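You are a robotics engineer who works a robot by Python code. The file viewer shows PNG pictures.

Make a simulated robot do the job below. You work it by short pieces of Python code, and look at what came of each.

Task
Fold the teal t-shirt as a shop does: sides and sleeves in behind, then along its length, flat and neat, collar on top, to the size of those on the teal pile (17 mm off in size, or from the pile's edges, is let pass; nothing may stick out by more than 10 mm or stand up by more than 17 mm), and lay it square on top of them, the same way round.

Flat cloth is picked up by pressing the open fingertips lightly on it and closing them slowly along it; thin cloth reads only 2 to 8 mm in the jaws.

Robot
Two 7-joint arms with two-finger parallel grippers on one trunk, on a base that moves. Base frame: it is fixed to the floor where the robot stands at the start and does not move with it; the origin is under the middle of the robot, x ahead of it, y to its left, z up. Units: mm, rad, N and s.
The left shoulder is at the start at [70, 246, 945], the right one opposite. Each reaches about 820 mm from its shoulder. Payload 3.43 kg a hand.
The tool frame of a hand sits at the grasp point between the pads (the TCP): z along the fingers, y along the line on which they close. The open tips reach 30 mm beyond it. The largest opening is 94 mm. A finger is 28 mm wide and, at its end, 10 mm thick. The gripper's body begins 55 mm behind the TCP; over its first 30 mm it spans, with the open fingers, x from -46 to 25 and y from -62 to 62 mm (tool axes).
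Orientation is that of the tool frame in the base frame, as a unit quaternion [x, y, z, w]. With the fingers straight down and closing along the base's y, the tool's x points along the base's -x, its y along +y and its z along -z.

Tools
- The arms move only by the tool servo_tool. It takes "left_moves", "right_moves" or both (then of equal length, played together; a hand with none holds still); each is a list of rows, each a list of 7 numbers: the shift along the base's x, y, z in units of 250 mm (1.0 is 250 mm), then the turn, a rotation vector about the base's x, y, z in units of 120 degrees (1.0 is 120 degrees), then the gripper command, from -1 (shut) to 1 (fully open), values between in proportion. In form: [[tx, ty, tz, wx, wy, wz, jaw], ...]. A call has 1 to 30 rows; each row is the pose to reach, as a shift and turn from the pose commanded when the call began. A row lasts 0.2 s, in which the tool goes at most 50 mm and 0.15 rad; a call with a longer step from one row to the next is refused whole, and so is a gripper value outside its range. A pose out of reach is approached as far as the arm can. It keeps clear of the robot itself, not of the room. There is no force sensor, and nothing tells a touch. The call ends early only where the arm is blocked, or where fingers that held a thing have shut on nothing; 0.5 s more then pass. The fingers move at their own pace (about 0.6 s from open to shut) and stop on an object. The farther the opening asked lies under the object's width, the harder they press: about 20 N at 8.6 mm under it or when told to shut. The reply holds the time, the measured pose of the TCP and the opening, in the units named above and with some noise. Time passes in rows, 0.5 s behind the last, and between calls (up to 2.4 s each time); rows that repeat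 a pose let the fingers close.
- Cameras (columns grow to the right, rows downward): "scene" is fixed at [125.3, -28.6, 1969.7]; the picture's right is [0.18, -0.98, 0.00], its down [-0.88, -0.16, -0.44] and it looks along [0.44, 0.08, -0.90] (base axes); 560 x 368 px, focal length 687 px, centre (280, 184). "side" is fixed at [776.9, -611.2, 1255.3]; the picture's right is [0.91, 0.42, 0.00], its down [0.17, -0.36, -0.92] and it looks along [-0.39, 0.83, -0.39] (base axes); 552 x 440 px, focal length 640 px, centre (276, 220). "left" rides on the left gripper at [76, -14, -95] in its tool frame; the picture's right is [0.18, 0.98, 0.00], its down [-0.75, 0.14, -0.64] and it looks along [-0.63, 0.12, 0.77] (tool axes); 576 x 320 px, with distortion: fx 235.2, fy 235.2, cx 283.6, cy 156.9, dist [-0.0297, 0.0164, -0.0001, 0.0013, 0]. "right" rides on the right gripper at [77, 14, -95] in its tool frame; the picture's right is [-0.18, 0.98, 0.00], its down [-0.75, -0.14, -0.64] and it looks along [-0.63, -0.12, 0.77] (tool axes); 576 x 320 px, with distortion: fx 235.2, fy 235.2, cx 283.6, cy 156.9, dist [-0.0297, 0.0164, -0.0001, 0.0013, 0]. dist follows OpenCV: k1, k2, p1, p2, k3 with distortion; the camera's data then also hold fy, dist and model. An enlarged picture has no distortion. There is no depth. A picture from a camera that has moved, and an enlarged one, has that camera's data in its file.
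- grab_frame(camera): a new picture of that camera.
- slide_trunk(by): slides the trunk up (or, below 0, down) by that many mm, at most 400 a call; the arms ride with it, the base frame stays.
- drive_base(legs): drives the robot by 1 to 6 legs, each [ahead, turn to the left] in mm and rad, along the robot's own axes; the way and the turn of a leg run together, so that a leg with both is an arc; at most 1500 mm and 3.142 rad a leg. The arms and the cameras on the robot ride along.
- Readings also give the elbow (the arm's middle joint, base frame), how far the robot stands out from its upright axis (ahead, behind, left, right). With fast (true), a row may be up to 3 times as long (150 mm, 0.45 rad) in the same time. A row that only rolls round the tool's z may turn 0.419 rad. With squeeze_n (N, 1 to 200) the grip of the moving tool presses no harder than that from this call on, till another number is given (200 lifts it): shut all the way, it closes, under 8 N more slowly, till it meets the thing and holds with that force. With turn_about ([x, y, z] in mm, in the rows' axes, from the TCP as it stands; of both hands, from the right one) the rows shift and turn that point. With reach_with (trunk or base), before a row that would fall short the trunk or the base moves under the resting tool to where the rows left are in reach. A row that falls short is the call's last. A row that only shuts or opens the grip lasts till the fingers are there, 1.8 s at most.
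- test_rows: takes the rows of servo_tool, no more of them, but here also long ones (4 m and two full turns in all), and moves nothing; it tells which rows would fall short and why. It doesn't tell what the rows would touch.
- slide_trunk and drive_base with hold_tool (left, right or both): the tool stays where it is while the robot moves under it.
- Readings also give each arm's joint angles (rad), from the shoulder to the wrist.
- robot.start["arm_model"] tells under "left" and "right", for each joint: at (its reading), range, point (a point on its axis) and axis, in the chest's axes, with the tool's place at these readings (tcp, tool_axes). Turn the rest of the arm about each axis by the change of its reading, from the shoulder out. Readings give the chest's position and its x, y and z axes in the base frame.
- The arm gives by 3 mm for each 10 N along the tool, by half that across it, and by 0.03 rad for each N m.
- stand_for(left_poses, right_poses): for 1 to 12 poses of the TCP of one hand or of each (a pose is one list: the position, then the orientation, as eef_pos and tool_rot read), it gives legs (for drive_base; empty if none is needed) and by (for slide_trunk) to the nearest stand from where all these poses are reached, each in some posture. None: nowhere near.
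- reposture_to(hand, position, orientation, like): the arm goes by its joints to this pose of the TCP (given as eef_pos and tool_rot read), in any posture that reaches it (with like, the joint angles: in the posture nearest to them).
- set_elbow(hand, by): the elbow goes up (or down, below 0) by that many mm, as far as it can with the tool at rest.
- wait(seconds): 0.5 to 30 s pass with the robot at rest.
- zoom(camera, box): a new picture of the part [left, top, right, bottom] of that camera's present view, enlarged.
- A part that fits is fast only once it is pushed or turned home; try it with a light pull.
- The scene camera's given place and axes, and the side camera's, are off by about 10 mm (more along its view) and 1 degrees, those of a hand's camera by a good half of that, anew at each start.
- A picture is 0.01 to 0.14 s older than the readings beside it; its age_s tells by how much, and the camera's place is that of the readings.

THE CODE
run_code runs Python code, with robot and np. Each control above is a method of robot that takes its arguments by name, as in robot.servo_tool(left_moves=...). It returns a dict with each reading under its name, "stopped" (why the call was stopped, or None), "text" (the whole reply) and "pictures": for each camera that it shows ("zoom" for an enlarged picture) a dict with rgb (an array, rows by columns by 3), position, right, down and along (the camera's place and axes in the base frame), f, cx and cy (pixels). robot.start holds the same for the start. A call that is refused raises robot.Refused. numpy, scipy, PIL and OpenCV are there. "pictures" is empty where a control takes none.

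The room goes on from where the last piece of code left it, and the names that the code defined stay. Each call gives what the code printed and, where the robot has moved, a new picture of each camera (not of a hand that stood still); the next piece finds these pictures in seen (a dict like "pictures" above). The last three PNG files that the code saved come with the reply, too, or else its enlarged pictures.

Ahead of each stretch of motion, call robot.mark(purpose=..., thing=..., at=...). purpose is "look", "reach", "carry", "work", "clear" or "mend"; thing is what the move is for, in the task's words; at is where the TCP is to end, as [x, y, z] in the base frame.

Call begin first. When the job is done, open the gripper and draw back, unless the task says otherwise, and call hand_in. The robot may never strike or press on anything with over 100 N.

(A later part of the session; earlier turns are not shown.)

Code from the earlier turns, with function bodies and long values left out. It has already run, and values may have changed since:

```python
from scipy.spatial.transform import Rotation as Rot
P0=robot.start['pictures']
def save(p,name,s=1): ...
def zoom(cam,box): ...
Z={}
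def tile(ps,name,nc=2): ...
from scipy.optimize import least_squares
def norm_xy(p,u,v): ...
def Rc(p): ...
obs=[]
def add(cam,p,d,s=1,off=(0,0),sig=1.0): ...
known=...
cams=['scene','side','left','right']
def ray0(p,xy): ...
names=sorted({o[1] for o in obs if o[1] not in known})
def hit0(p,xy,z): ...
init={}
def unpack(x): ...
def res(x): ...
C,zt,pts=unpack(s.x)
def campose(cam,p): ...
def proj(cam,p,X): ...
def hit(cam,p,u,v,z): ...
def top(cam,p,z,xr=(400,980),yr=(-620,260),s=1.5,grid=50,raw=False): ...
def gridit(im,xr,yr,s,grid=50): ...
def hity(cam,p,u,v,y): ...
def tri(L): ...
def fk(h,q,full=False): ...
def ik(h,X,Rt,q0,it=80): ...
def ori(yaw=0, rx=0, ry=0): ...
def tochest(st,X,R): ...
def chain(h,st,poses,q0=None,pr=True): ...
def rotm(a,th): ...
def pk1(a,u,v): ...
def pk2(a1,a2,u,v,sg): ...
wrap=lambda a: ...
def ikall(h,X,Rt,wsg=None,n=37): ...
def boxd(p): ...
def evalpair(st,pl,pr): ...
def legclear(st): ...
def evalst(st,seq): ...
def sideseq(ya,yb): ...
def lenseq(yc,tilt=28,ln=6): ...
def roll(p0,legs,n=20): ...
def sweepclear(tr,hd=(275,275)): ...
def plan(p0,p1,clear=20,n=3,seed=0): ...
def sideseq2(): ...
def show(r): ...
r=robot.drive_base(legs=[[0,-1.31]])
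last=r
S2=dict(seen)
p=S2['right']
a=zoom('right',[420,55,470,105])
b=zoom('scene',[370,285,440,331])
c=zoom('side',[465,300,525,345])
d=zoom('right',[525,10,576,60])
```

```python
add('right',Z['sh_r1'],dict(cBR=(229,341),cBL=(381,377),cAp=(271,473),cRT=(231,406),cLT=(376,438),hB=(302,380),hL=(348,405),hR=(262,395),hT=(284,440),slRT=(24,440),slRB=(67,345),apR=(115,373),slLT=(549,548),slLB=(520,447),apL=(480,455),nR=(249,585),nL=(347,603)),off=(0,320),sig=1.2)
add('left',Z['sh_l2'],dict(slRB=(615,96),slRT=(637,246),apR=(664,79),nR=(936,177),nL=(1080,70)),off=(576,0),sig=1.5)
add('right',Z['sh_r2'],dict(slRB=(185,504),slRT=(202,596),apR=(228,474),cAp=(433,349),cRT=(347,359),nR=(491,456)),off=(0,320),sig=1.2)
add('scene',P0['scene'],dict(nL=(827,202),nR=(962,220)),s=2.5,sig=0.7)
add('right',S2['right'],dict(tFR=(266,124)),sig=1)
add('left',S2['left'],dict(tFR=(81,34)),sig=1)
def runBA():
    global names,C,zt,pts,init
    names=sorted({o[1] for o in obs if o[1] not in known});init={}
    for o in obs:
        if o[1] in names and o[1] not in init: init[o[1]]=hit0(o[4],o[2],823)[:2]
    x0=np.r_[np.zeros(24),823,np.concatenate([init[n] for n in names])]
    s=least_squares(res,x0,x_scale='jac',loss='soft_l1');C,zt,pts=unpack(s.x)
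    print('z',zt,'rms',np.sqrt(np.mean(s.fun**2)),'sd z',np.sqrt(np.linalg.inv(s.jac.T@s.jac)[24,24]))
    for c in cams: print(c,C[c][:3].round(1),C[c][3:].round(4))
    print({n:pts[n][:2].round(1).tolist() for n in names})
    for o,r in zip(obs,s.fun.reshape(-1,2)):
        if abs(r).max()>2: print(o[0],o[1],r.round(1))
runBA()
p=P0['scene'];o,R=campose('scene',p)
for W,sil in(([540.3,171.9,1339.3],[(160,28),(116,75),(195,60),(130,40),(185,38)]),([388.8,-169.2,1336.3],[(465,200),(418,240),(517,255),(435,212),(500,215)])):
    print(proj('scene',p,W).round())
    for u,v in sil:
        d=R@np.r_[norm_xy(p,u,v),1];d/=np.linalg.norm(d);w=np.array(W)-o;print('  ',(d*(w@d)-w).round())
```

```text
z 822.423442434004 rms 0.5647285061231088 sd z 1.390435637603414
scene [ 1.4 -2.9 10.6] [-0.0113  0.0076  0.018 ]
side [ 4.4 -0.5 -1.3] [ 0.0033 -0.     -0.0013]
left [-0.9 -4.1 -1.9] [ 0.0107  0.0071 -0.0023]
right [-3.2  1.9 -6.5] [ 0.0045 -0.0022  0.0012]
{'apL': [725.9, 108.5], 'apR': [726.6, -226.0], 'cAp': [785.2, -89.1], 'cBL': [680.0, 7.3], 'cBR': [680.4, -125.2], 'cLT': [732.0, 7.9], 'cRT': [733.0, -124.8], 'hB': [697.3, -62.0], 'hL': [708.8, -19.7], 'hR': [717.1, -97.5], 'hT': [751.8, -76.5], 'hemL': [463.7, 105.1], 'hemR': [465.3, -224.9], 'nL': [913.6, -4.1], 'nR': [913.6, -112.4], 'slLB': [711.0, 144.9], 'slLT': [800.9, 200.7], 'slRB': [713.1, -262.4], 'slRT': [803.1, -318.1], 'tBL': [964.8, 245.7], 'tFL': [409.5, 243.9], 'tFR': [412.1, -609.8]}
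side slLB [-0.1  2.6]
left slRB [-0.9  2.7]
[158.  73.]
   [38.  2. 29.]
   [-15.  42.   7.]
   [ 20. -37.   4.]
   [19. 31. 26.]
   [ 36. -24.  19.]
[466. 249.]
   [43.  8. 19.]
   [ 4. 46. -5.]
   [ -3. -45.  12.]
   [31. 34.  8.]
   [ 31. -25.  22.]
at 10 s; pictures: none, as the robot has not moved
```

```python
from scipy.interpolate import PchipInterpolator
HS=('left','right')
cmd={}
def sync(r):
    for h in HS: cmd[h]=[np.array(r[h+'_eef_pos'],float),Rot.from_quat(r[h+'_tool_rot']),cmd[h][2] if h in cmd else 94.]
sync(last)
def mkrows(h,seq):
    X0,R0,_=cmd[h]
    return [list(map(float,np.r_[(np.array(X,float)-X0)/250,(R*R0.inv()).as_rotvec()/np.radians(120),np.clip(2*w/94-1,-1,1)])) for X,R,w in seq]
def spline(h,wps):
    # wps: list of (row index, X, R, w); smooth path from the commanded pose
    X0,R0,w0=cmd[h];t=[0]+[a[0] for a in wps]
    Y=np.array([np.r_[X0,0,0,0,w0]]+[np.r_[np.array(a[1],float),(a[2]*R0.inv()).as_rotvec(),a[3]] for a in wps])
    f=PchipInterpolator(t,Y)(np.arange(1,t[-1]+1))
    return [(y[:3],Rot.from_rotvec(y[3:6])*R0,y[6]) for y in f]
def steps(h,seq):
    P=[cmd[h]]+list(seq)
    return round(max(np.linalg.norm(np.array(b[0])-a[0]) for a,b in zip(P,P[1:])),1),round(max((b[1]*a[1].inv()).magnitude() for a,b in zip(P,P[1:])),3)
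def test(**S):
    print({h:(len(s),steps(h,s)) for h,s in S.items()})
    r=robot.test_rows(**{h+'_moves':mkrows(h,s) for h,s in S.items()});print(r['text']);return r
def go(kw={},**S):
    global last
    r=robot.servo_tool(**{h+'_moves':mkrows(h,s) for h,s in S.items()},**kw);last=r
    for h,s in S.items(): cmd[h]=[np.array(s[-1][0],float),s[-1][1],s[-1][2]]
    show(r)
    for h in S: print(h,'meas-cmd',(np.array(r[h+'_eef_pos'])-cmd[h][0]).round(1),(Rot.from_quat(r[h+'_tool_rot'])*cmd[h][1].inv()).as_rotvec().round(3))
    return r
YF=-148
L=spline('left',[(8,[835,-165,1050],ori(-8),60),(13,[866,YF,890],ori(),52)])
Rr=spline('right',[(8,[460,-185,1050],ori(-8),60),(13,[486,YF,890],ori(),52)])
t=test(left=L,right=Rr)
```

```text
{'left': (13, (np.float64(44.1), 0.134)), 'right': (13, (np.float64(47.3), 0.134))}
every row is in reach
at 10 s; pictures: scene, side
```

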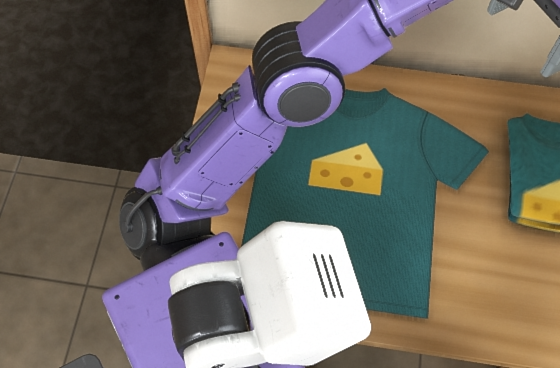

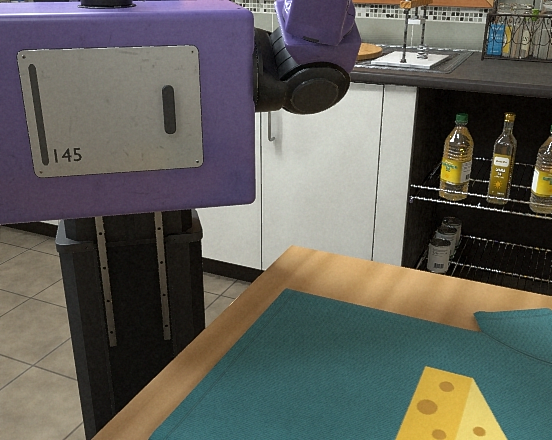

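```python
a=robot.test_rows(left_moves=[[0,-0.8,-1.2,0,0,0,1]])['text'];b=robot.test_rows(left_moves=[[1.0,0.9,-1.2,0,0,0,1]])['text'];print(a);print(b)
if 'every row' in b and 'every row' not in a:
    robot.mark(purpose='reach',thing='teal t-shirt, right fold line',at=[866,YF,851])
    r=go(left=L,right=Rr)
```

```text
left hand would fall short: row 1 (row 1: the arm is stretched; short by 113.0 mm and 0.0 rad; no clear posture reaches the last pose from here; it does with the base 100.0 mm ahead and 0.0 to the left; it does with the tool turned by [-0.419, -0.314, 0.0] rad about the base axes; with reach_with the robot looks for a place from which the rows are in reach)
every row is in reach
t 13.5 stopped None
left [865.4, -148.2, 890.3] [0.001, 1.0, 0.002, 0.001] w 51.0 elb [667.0, 48.0, 1267.0] q [2.26, 0.29, -0.02, 1.36, 0.06, -1.04, 1.09]
right [485.4, -148.0, 889.9] [-0.001, 1.0, 0.001, 0.001] w 51.0 elb [235.0, -363.0, 1143.0] q [1.69, 0.16, 1.38, 1.88, -1.01, -1.64, 1.29]
base [222.5, 84.4, -0.906] chest [220.5, 82.0, 1113.6] [ 0.617 -0.787 -0.   ] out [630.0, 270.0, 420.0, 320.0]
left meas-cmd [-0.6 -0.2  0.3] [ 0.004 -0.002 -0.002]
right meas-cmd [-0.6  0.  -0.1] [ 0.002 -0.002  0.002]
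at 13 s; pictures: scene, right, left, side
```

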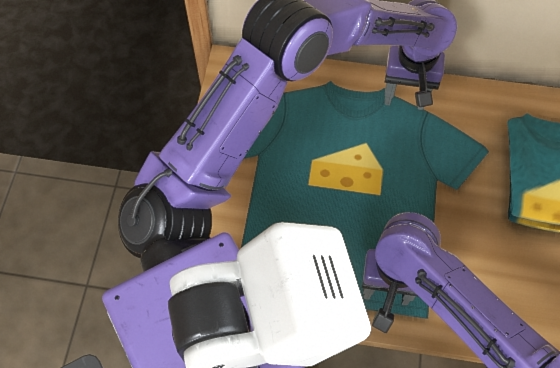

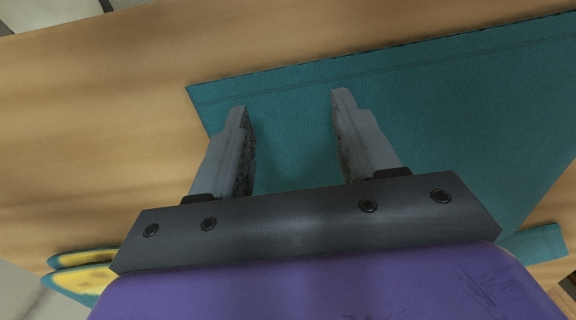

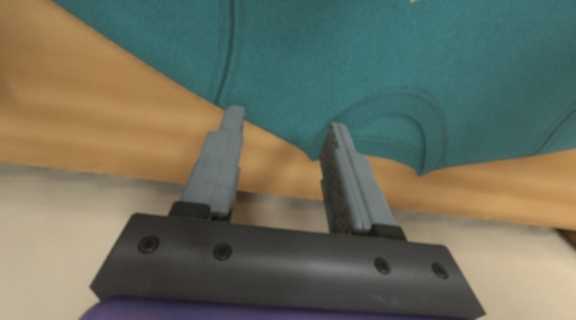

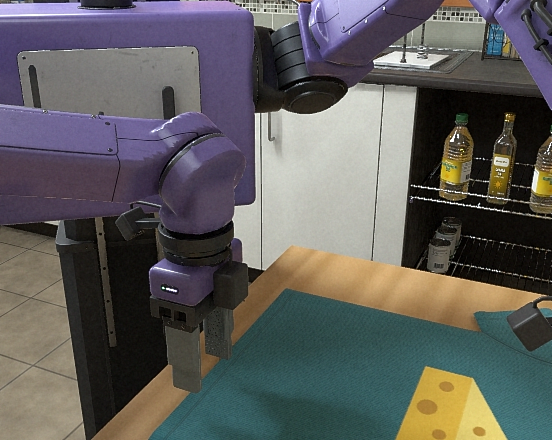

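```python
S3=dict(seen);r3=last
Z['r3']=zoom('right',[175,55,385,172]);Z['l3']=zoom('left',[200,70,440,203]);Z['s3']=zoom('side',[140,320,270,424]);Z['r3b']=zoom('right',[480,190,576,290])
save(Z['r3'],'a.png',2);save(Z['l3'],'b.png',2);tile([Z['s3'],Z['r3b']],'c.png')
def toolpt(r,h,v): return np.array(r[h+'_eef_pos'])+Rot.from_quat(r[h+'_tool_rot']).apply(v)
for h,k in(('right','r3'),('left','l3')):
    print(h,[(2*proj(h,Z[k],toolpt(r3,h,[sx*14,sy*25.5,30]))).round().tolist() for sx in(1,-1) for sy in(-1,1)])
    print({n:(2*proj(h,Z[k],pts[n])).round().tolist() for n in(['hemR'] if h=='right' else['nL','nR'])})
print([proj('side',Z['s3'],toolpt(r3,'right',[sx*14,sy,30])).round().tolist() for sy in(-35.5,25.5) for sx in(1,-1)])
```

```text
tile 576 440
right [[394.0, 308.0], [845.0, 230.0], [457.0, 500.0], [859.0, 439.0]]
{'hemR': [55.0, 197.0]}
left [[216.0, 179.0], [619.0, 248.0], [198.0, 362.0], [558.0, 416.0]]
{'nL': [1059.0, 509.0], 'nR': [537.0, 434.0]}
[[146.0, 278.0], [249.0, 310.0], [280.0, 140.0], [378.0, 168.0]]
at 13 s; pictures: a.png, b.png, c.png
```

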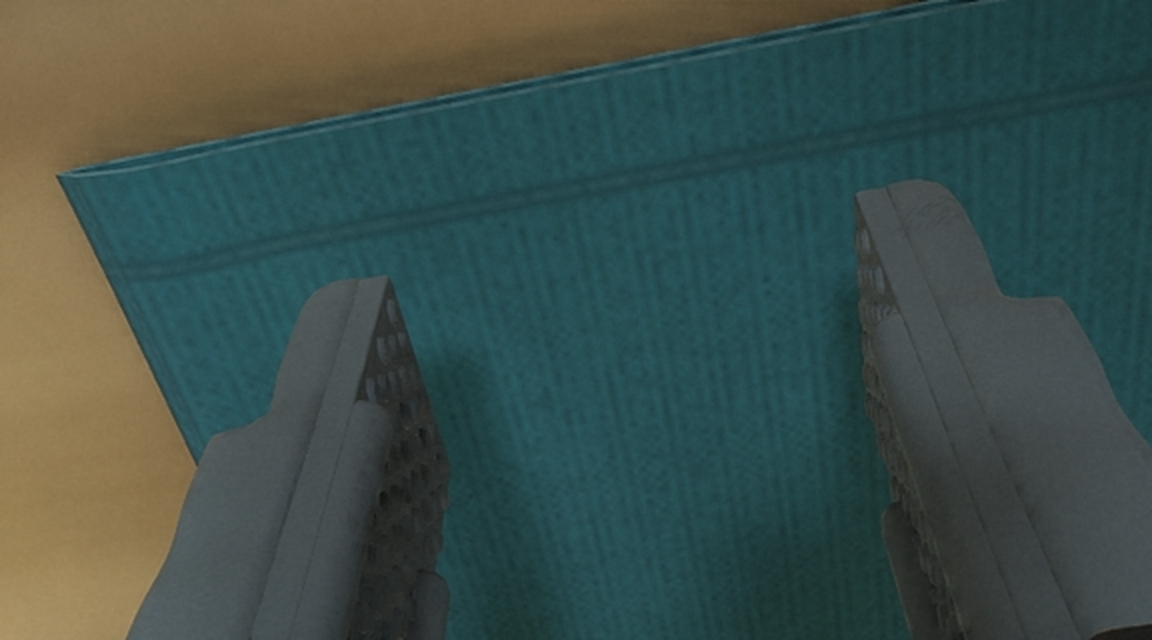

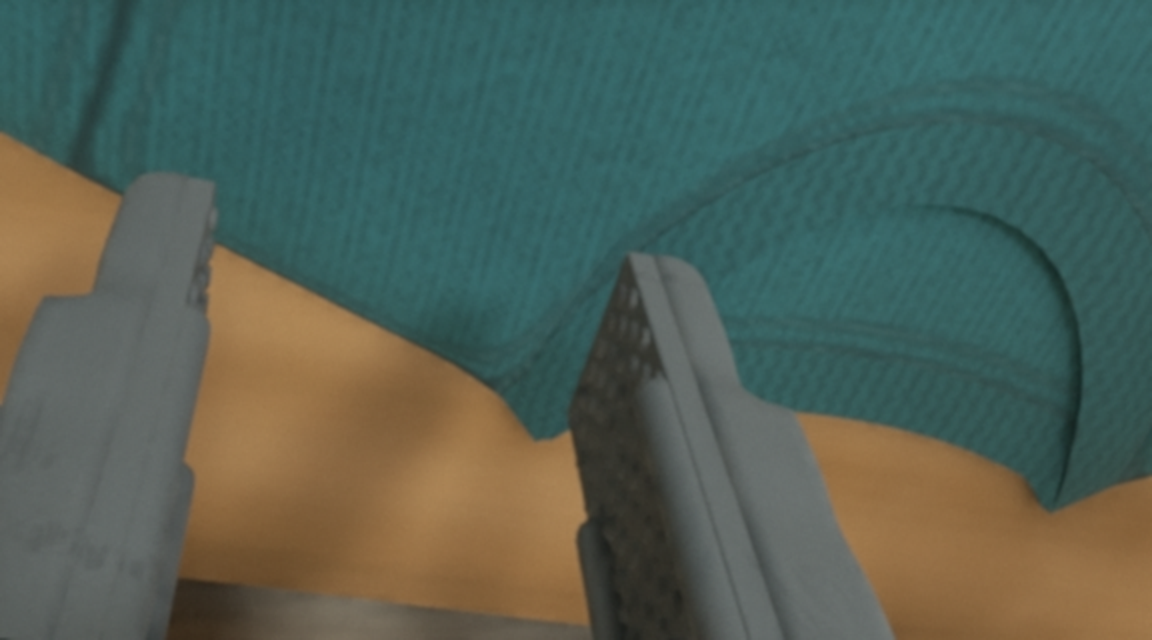

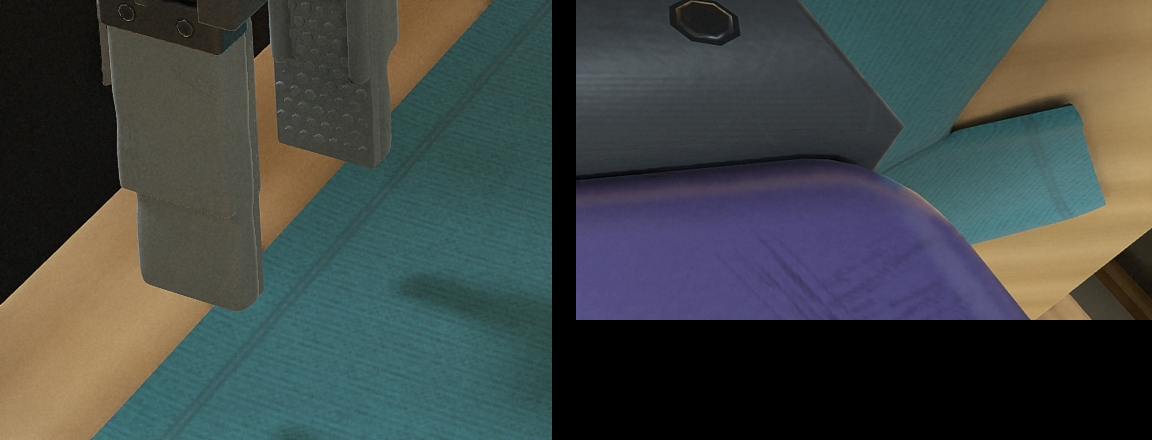

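```python
for h in HS:
    known[h+'a']=toolpt(r3,h,[14,-25.5,30]);known[h+'b']=toolpt(r3,h,[14,25.5,30]);known[h+'c']=toolpt(r3,h,[-14,25.5,30]);known[h+'d']=toolpt(r3,h,[-14,-25.5,30])
add('right',Z['r3'],dict(righta=(388,277),rightb=(855,193)),s=2,sig=1.5)
add('right',Z['r3'],dict(rightd=(451,467)),s=2,sig=3)
add('right',Z['r3'],dict(hemR=(57,174)),s=2,sig=1.5)
add('left',Z['l3'],dict(lefta=(215,182),leftb=(629,252),leftc=(569,415)),s=2,sig=1.5)
add('left',Z['l3'],dict(nR=(537,440),nL=(1053,512)),s=2,sig=1.5)
add('side',Z['s3'],dict(rightb=(279,142),rightc=(375,168)),sig=2)
runBA()
```

```text
z 822.4393236664463 rms 0.6709474933316 sd z 0.799298927980734
scene [ 1.  -1.4 10.9] [-0.0095  0.0081  0.0184]
side [ 3.9 -1.  -1.8] [ 0.0026  0.0014 -0.0013]
left [-1.8 -4.8 -2.1] [ 0.0076  0.0085 -0.0017]
right [-3.1  6.3 -5. ] [ 0.011  -0.0021  0.0008]
{'apL': [726.7, 108.5], 'apR': [727.4, -226.3], 'cAp': [786.0, -89.2], 'cBL': [680.7, 7.2], 'cBR': [681.1, -125.3], 'cLT': [732.8, 7.9], 'cRT': [733.7, -124.9], 'hB': [698.0, -62.1], 'hL': [709.5, -19.8], 'hR': [717.8, -97.6], 'hT': [752.4, -76.6], 'hemL': [464.9, 105.1], 'hemR': [466.0, -224.4], 'nL': [914.7, -4.9], 'nR': [914.9, -112.7], 'slLB': [711.8, 145.0], 'slLT': [801.7, 200.7], 'slRB': [713.8, -262.6], 'slRT': [803.9, -318.4], 'tBL': [966.2, 245.6], 'tFL': [410.4, 243.9], 'tFR': [413.6, -610.2]}
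side slLB [-0.2  2.5]
left slRB [-0.6  2.3]
right rightb [-3.   0.4]
left lefta [ 2.5 -0. ]
at 13 s; pictures: none, as the robot has not moved
```

```python
def both(fl,fr): return dict(left=fl,right=fr)
XF,XN=866,486
S={h:[([x,YF,z],ori(),52) for z in(870,858,853,850.5)] for h,x in zip(HS,(XF,XN))}
r=go(**S)
a=zoom('right',[175,55,385,172]);b=zoom('left',[180,70,400,192]);c=zoom('side',[150,340,260,428])
tile([a,b,c],'c.png')
```

```text
t 14.8 stopped None
left [865.9, -148.0, 852.7] [0.001, 1.0, 0.001, 0.002] w 51.0 elb [676.0, 37.0, 1248.0] q [2.16, 0.3, -0.01, 1.33, 0.04, -0.96, 1.05]
right [485.6, -148.0, 852.5] [-0.001, 1.0, 0.0, 0.002] w 51.0 elb [239.0, -362.0, 1121.0] q [1.6, 0.14, 1.33, 1.85, -1.14, -1.59, 1.27]
base [222.5, 84.4, -0.906] chest [219.7, 82.5, 1118.4] [ 0.617 -0.787  0.001] out [630.0, 270.0, 420.0, 320.0]
left meas-cmd [-0.1  0.   2.2] [ 0.002 -0.004 -0.002]
right meas-cmd [-0.4  0.   2. ] [ 0.    -0.004  0.002]
tile 576 440
at 15 s; pictures: scene, right, left, side, c.png
```

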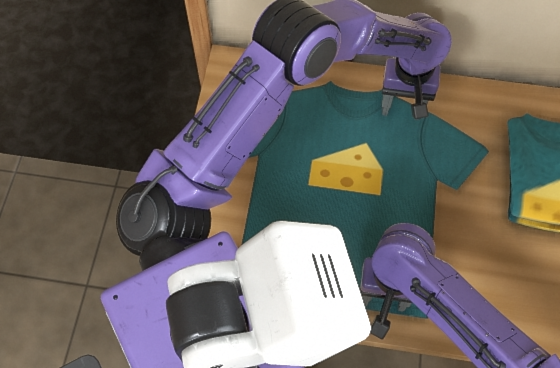

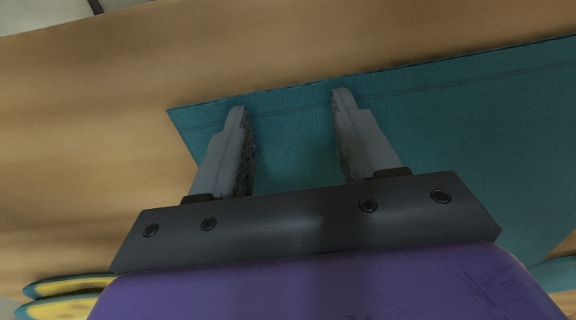

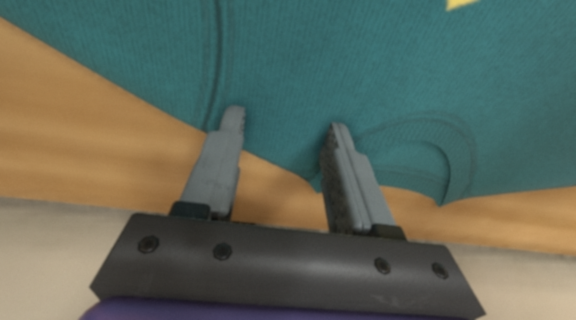

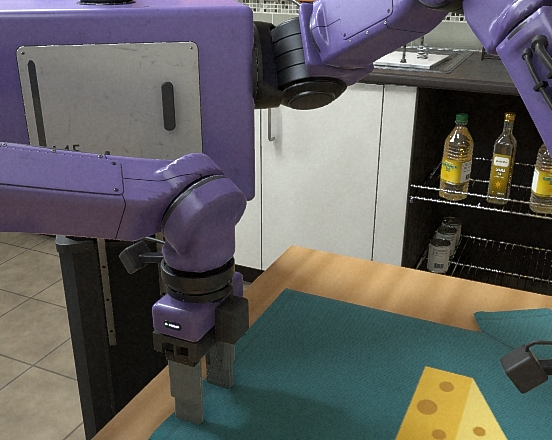

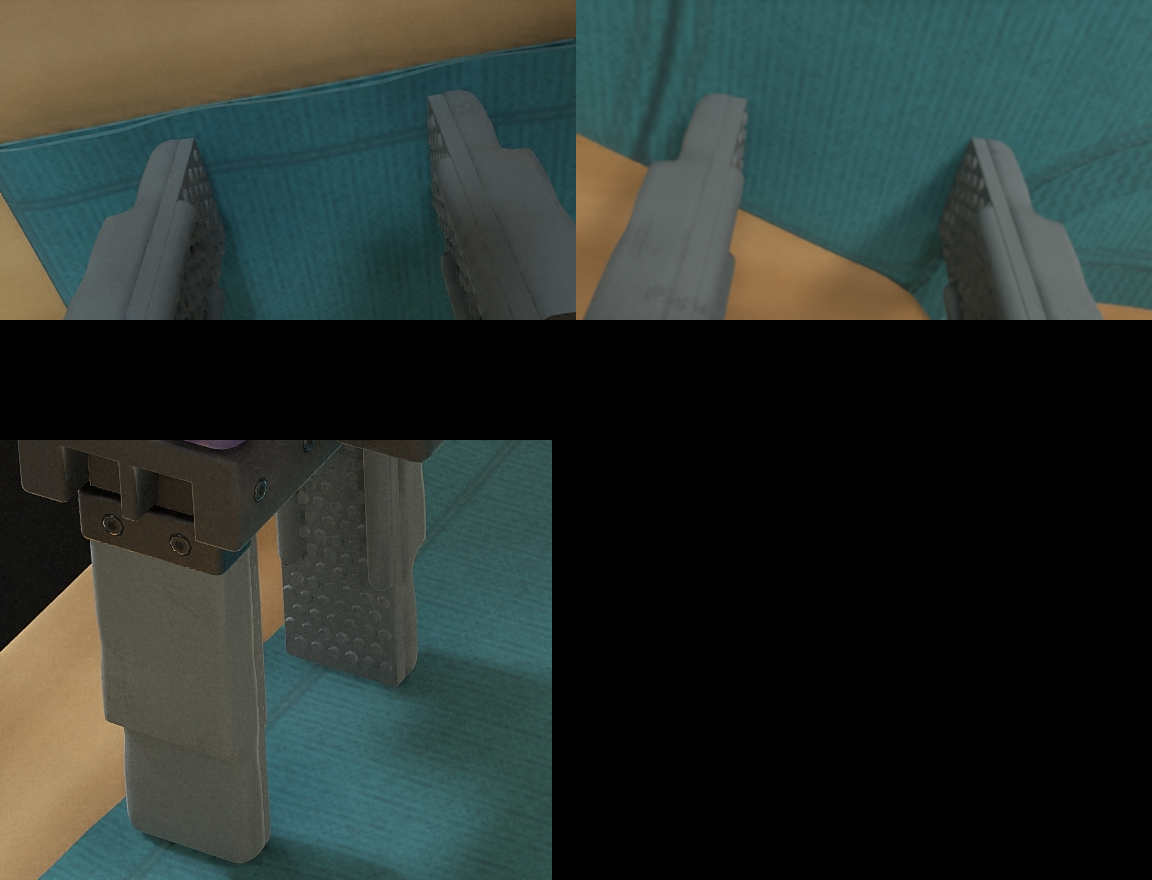

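```python
robot.mark(purpose='reach',thing='teal t-shirt, pinch the right fold line',at=[XF,YF,851])
S={h:[([x,YF,z],ori(),w) for z,w in((850.7,45),(851,38),(851,31),(851,24),(851,17),(851,0),(851,0))] for h,x in zip(HS,(XF,XN))}
r=go(**S)
a=zoom('right',[175,40,385,157]);b=zoom('left',[180,70,400,192]);c=zoom('side',[130,320,280,440]);d=zoom('scene',[300,60,510,330])
tile([a,b,c,d],'c.png')
```

```text
t 21.6 stopped None
left [865.6, -148.2, 852.9] [0.0, 1.0, -0.002, 0.002] w 8.2 elb [676.0, 37.0, 1248.0] q [2.16, 0.3, -0.01, 1.33, 0.04, -0.96, 1.05]
right [485.7, -147.8, 852.6] [-0.002, 1.0, 0.001, 0.002] w 3.7 elb [239.0, -362.0, 1122.0] q [1.61, 0.14, 1.33, 1.86, -1.13, -1.59, 1.27]
base [222.5, 84.4, -0.906] chest [219.7, 82.4, 1118.2] [ 0.617 -0.787  0.001] out [630.0, 270.0, 420.0, 320.0]
left meas-cmd [-0.4 -0.2  1.9] [-0.004 -0.004  0.   ]
right meas-cmd [-0.3  0.2  1.6] [ 0.002 -0.004  0.004]
tile 576 440
at 22 s; pictures: scene, right, left, side, c.png
```

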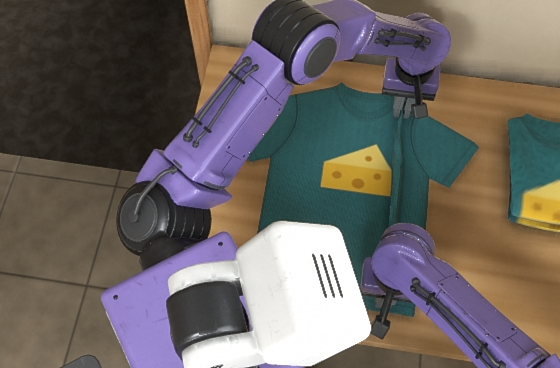

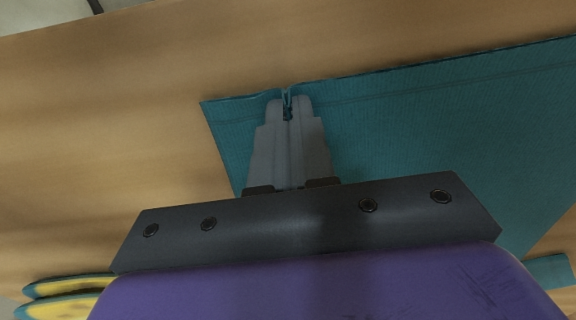

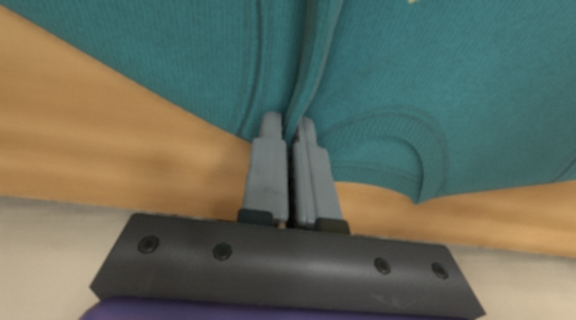

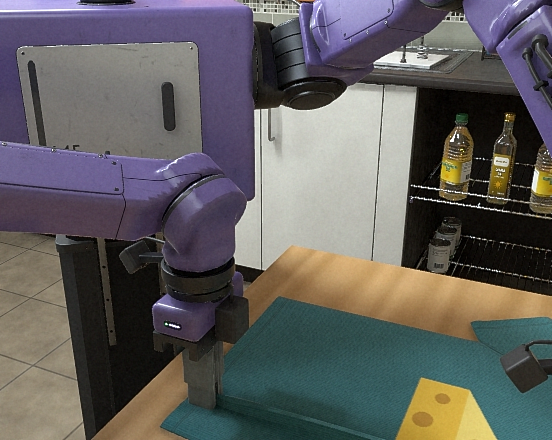

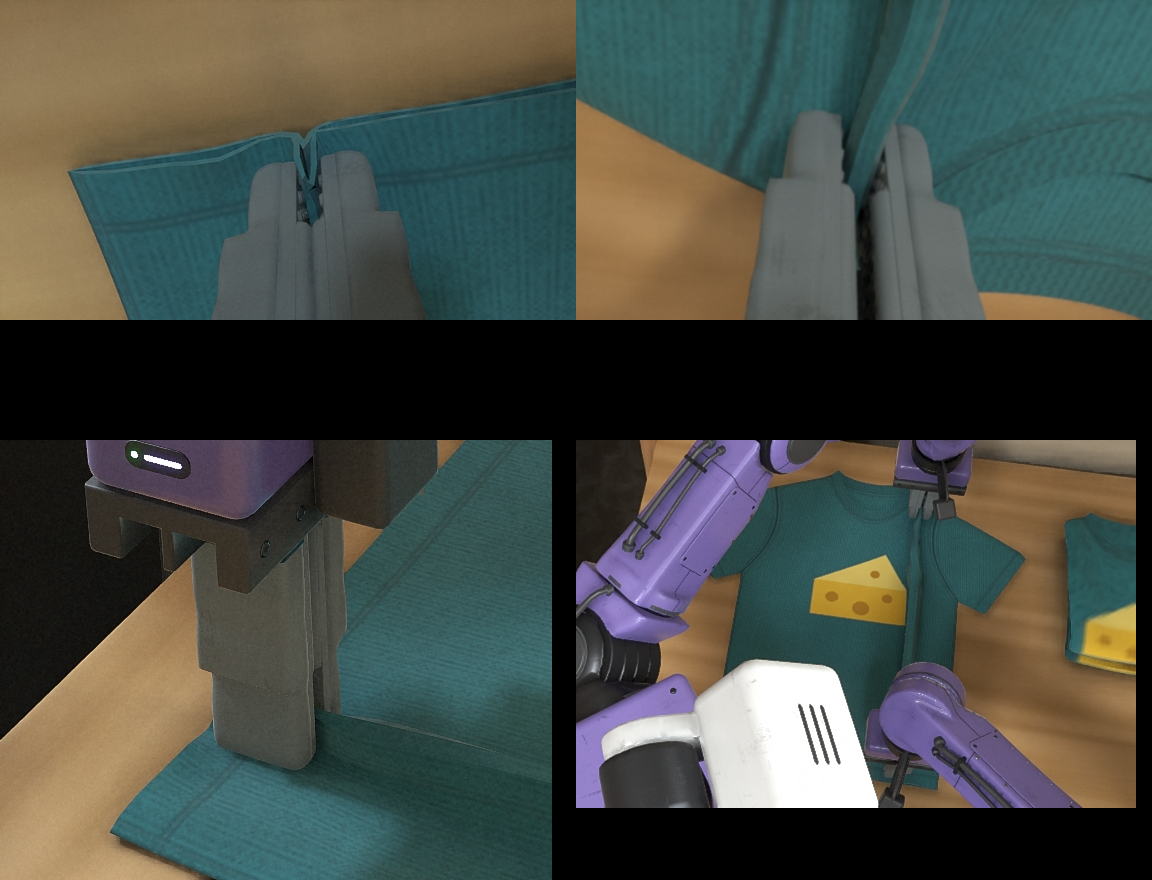

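```python
robot.mark(purpose='work',thing='teal t-shirt, fold the right side and sleeve behind',at=[XF+1,-100,1020])
S={h:spline(h,[(2,[x,-144,885],ori(),0),(7,[x,-100,1020],ori(),0)]) for h,x in zip(HS,(XF+1,XN-1))}
r=go(**S)
a=zoom('right',[100,0,480,211]);b=zoom('left',[100,0,480,211]);c=zoom('side',[130,110,552,440]);d=zoom('scene',[240,40,520,330])
tile([a,b,c,d],'c.png')
```

```text
t 23.6 stopped None
left [866.6, -99.5, 1019.9] [0.0, 1.0, -0.001, 0.001] w 4.4 elb [634.0, 109.0, 1336.0] q [2.61, 0.33, -0.11, 1.47, 0.11, -1.3, 1.12]
right [484.8, -99.9, 1020.2] [-0.002, 1.0, 0.001, 0.002] w 3.7 elb [242.0, -332.0, 1225.0] q [1.96, 0.08, 1.57, 1.84, -0.63, -1.8, 1.41]
base [222.5, 84.4, -0.906] chest [220.9, 81.7, 1114.7] [ 0.617 -0.787 -0.001] out [590.0, 270.0, 450.0, 310.0]
left meas-cmd [-0.4  0.5 -0.1] [-0.002 -0.002  0.   ]
right meas-cmd [-0.2  0.1  0.2] [ 0.002 -0.004  0.004]
tile 576 440
at 24 s; pictures: scene, right, left, side, c.png
```

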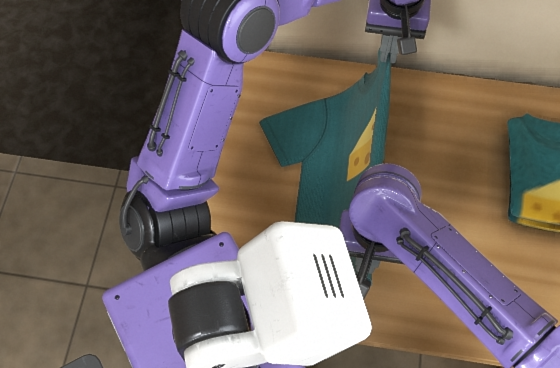

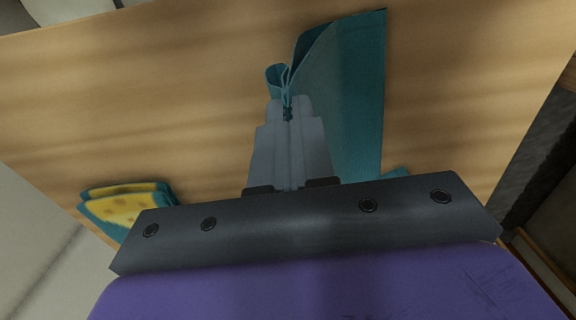

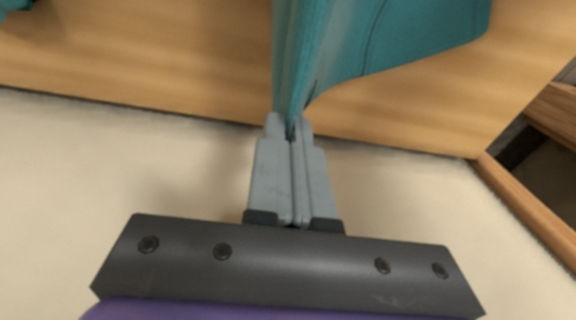

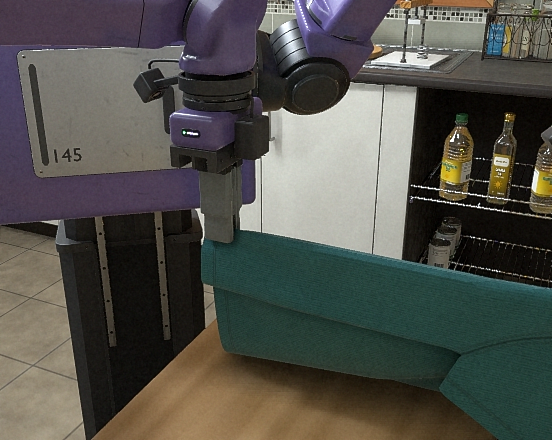

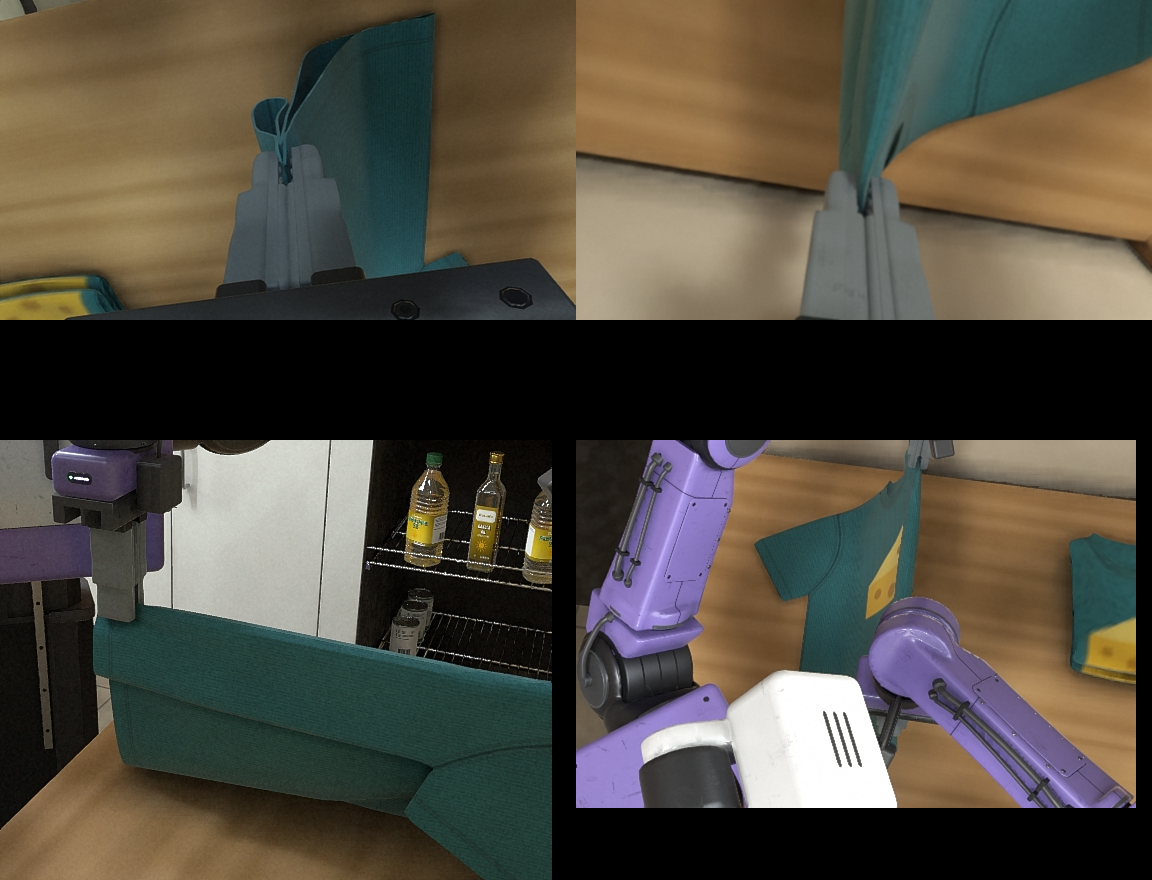

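```python
path=[(-103,1005),(-125,986),(-150,964),(-175,942),(-199,921),(-222,902),(-238,889)]
S={h:[([x,y,z],ori(),0) for y,z in path] for h,x in zip(HS,(XF+1,XN-1))}
T={h:S[h]+[([x,-266,858],ori(),0)] for h,x in zip(HS,(XF+1,XN-1))}
t=test(**T)
if 'every row' in t['text']:
    robot.mark(purpose='work',thing='teal t-shirt, fold the right side and sleeve behind',at=[XF+1,-264,858])
    r=go(**S)
    a=zoom('right',[150,0,430,156]);b=zoom('left',[100,0,480,211]);c=zoom('side',[0,220,276,440]);d=zoom('scene',[280,60,560,330])
    tile([a,b,c,d],'c.png')
```

```text
{'left': (8, (np.float64(41.8), 0.0)), 'right': (8, (np.float64(41.8), 0.0))}
every row is in reach
t 27.6 stopped None
left [866.6, -237.3, 889.0] [0.0, 1.0, -0.002, 0.001] w 4.4 elb [661.0, -6.0, 1210.0] q [2.02, 0.17, 0.07, 0.94, 0.2, -1.27, 1.21]
right [484.8, -237.9, 889.0] [-0.002, 1.0, 0.001, 0.001] w 3.7 elb [189.0, -390.0, 1130.0] q [1.65, 0.34, 1.4, 1.82, -1.02, -1.7, 1.08]
base [222.5, 84.4, -0.906] chest [220.7, 82.2, 1112.8] [ 0.617 -0.787  0.   ] out [700.0, 270.0, 370.0, 370.0]
left meas-cmd [-0.4  0.7  0. ] [-0.004 -0.002  0.   ]
right meas-cmd [-0.2  0.1  0. ] [ 0.002 -0.002  0.004]
tile 576 440
at 28 s; pictures: scene, right, left, side, c.png
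```

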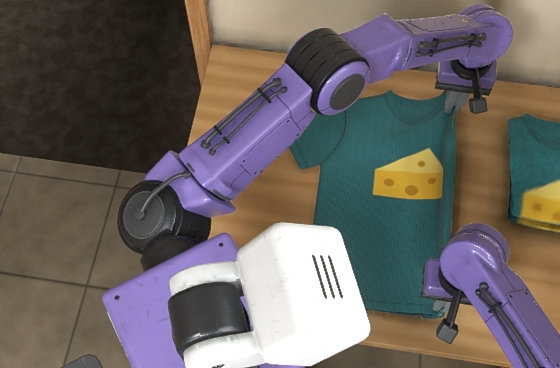

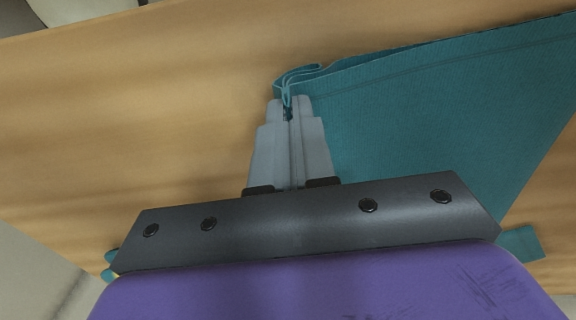

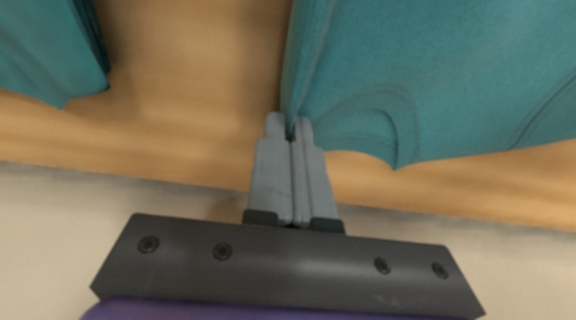

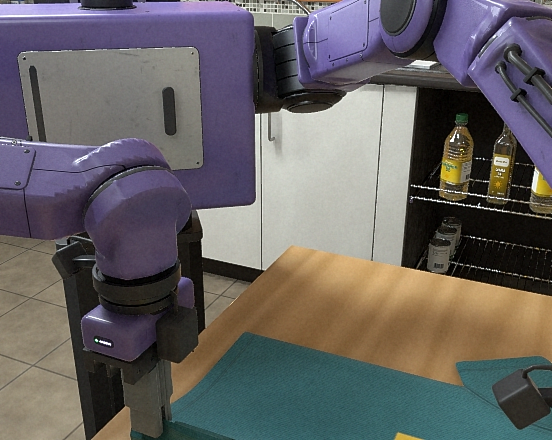

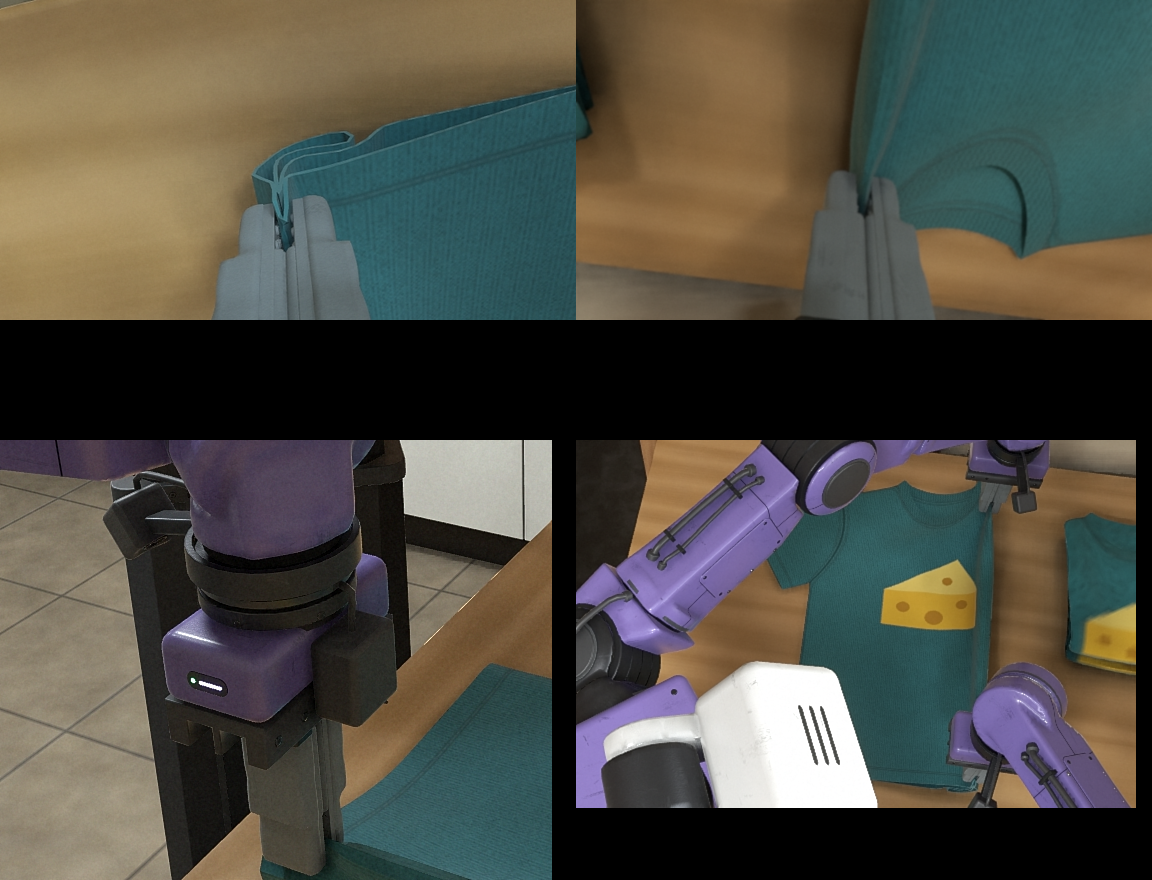

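```python
path=[(-254,874,0),(-265,863,0),(-267,862,0),(-272,862,20),(-279,863,34),(-281,872,44),(-278,895,52)]
S={h:[([x,y,z],ori(),w) for y,z,w in path] for h,x in zip(HS,(XF+1,XN-1))}
T={h:S[h]+[([x,y,z],ori(),52) for y,z in((-255,915),(-212,922),(-168,920),(-130,912),(-114,900))] for h,x in zip(HS,(XF,XN))}
t=test(**T)
if 'every row' in t['text']:
    r=go(**{h:S[h][:3] for h in HS})
    robot.mark(purpose='reach',thing='teal t-shirt, let go and reach the left fold line',at=[XF,-114,900])
    r=go(**{h:T[h][3:] for h in HS})
    S4=dict(seen)
    d=zoom('scene',[260,60,520,330]);Z['s4']=d
    save(top('scene',d,826,xr=(420,960),yr=(-380,120),s=2,grid=50),'t.png')
```

```text
{'left': (12, (np.float64(44.0), 0.0)), 'right': (12, (np.float64(44.0), 0.0))}
every row is in reach
t 28.7 stopped None
left [866.7, -267.0, 862.2] [0.0, 1.0, -0.001, 0.0] w 4.4 elb [660.0, -25.0, 1161.0] q [1.83, 0.13, 0.12, 0.69, 0.22, -1.36, 1.26]
right [484.7, -267.2, 861.5] [-0.001, 1.0, 0.002, 0.001] w 3.7 elb [179.0, -395.0, 1111.0] q [1.58, 0.38, 1.39, 1.77, -1.1, -1.66, 0.98]
base [222.5, 84.4, -0.906] chest [220.6, 81.8, 1114.7] [ 0.617 -0.787 -0.   ] out [730.0, 270.0, 350.0, 390.0]
left meas-cmd [-0.3  0.   0.2] [-0.002  0.     0.   ]
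right meas-cmd [-0.3 -0.2 -0.5] [ 0.004 -0.002  0.002]
t 31.1 stopped None
left [865.3, -113.7, 900.5] [0.001, 1.0, -0.002, 0.001] w 51.7 elb [666.0, 73.0, 1288.0] q [2.36, 0.34, -0.07, 1.48, 0.02, -1.0, 1.04]
right [485.5, -113.8, 900.1] [-0.001, 1.0, 0.0, 0.001] w 51.7 elb [253.0, -348.0, 1151.0] q [1.71, 0.08, 1.4, 1.88, -0.99, -1.65, 1.37]
base [222.5, 84.4, -0.906] chest [220.5, 81.8, 1114.8] [ 0.616 -0.787 -0.   ] out [600.0, 270.0, 440.0, 310.0]
left meas-cmd [-0.7  0.3  0.5] [-0.004 -0.002 -0.002]
right meas-cmd [-0.5  0.2  0.1] [ 0.    -0.002  0.002]
at 31 s; pictures: scene, right, left, side, t.png
```

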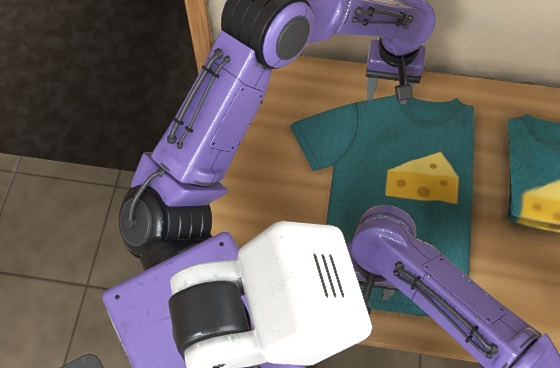

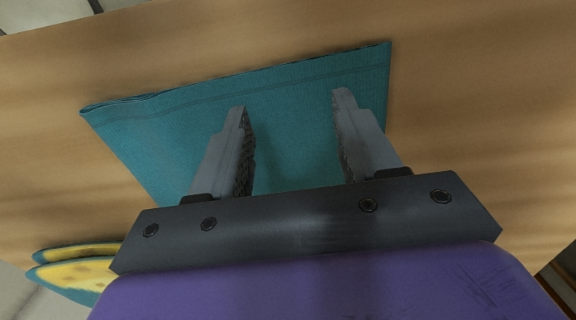

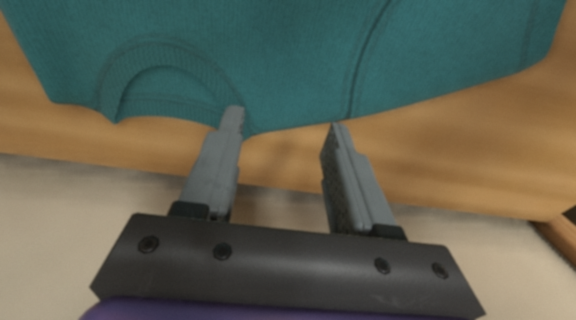

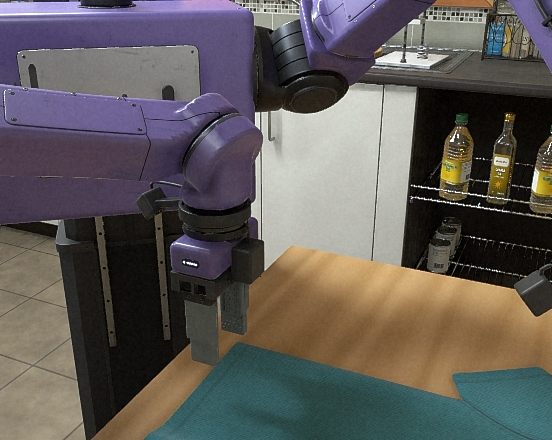

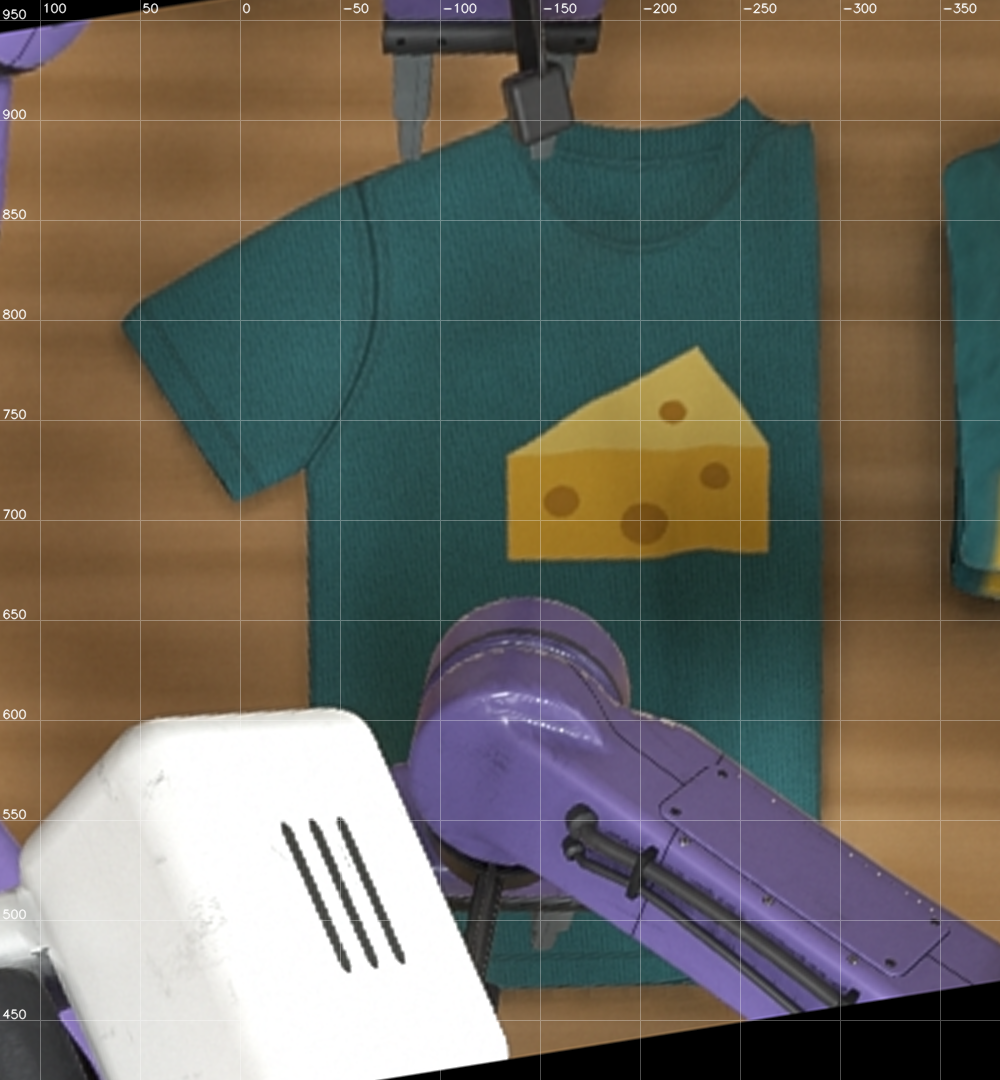

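```python
Z['r4']=zoom('right',[60,10,410,204]);Z['l4']=zoom('left',[30,0,400,205]);Z['r4b']=zoom('right',[70,70,190,137])
a=top('right',Z['r4'],825,xr=(440,560),yr=(-320,0),s=3.5,grid=20);b=top('left',Z['l4'],826,xr=(820,940),yr=(-320,0),s=3.5,grid=20)
save(np.vstack([b,a]),'t.png');save(Z['r4b'],'b.png',1.5)
```

```text
at 31 s; pictures: t.png, b.png
```

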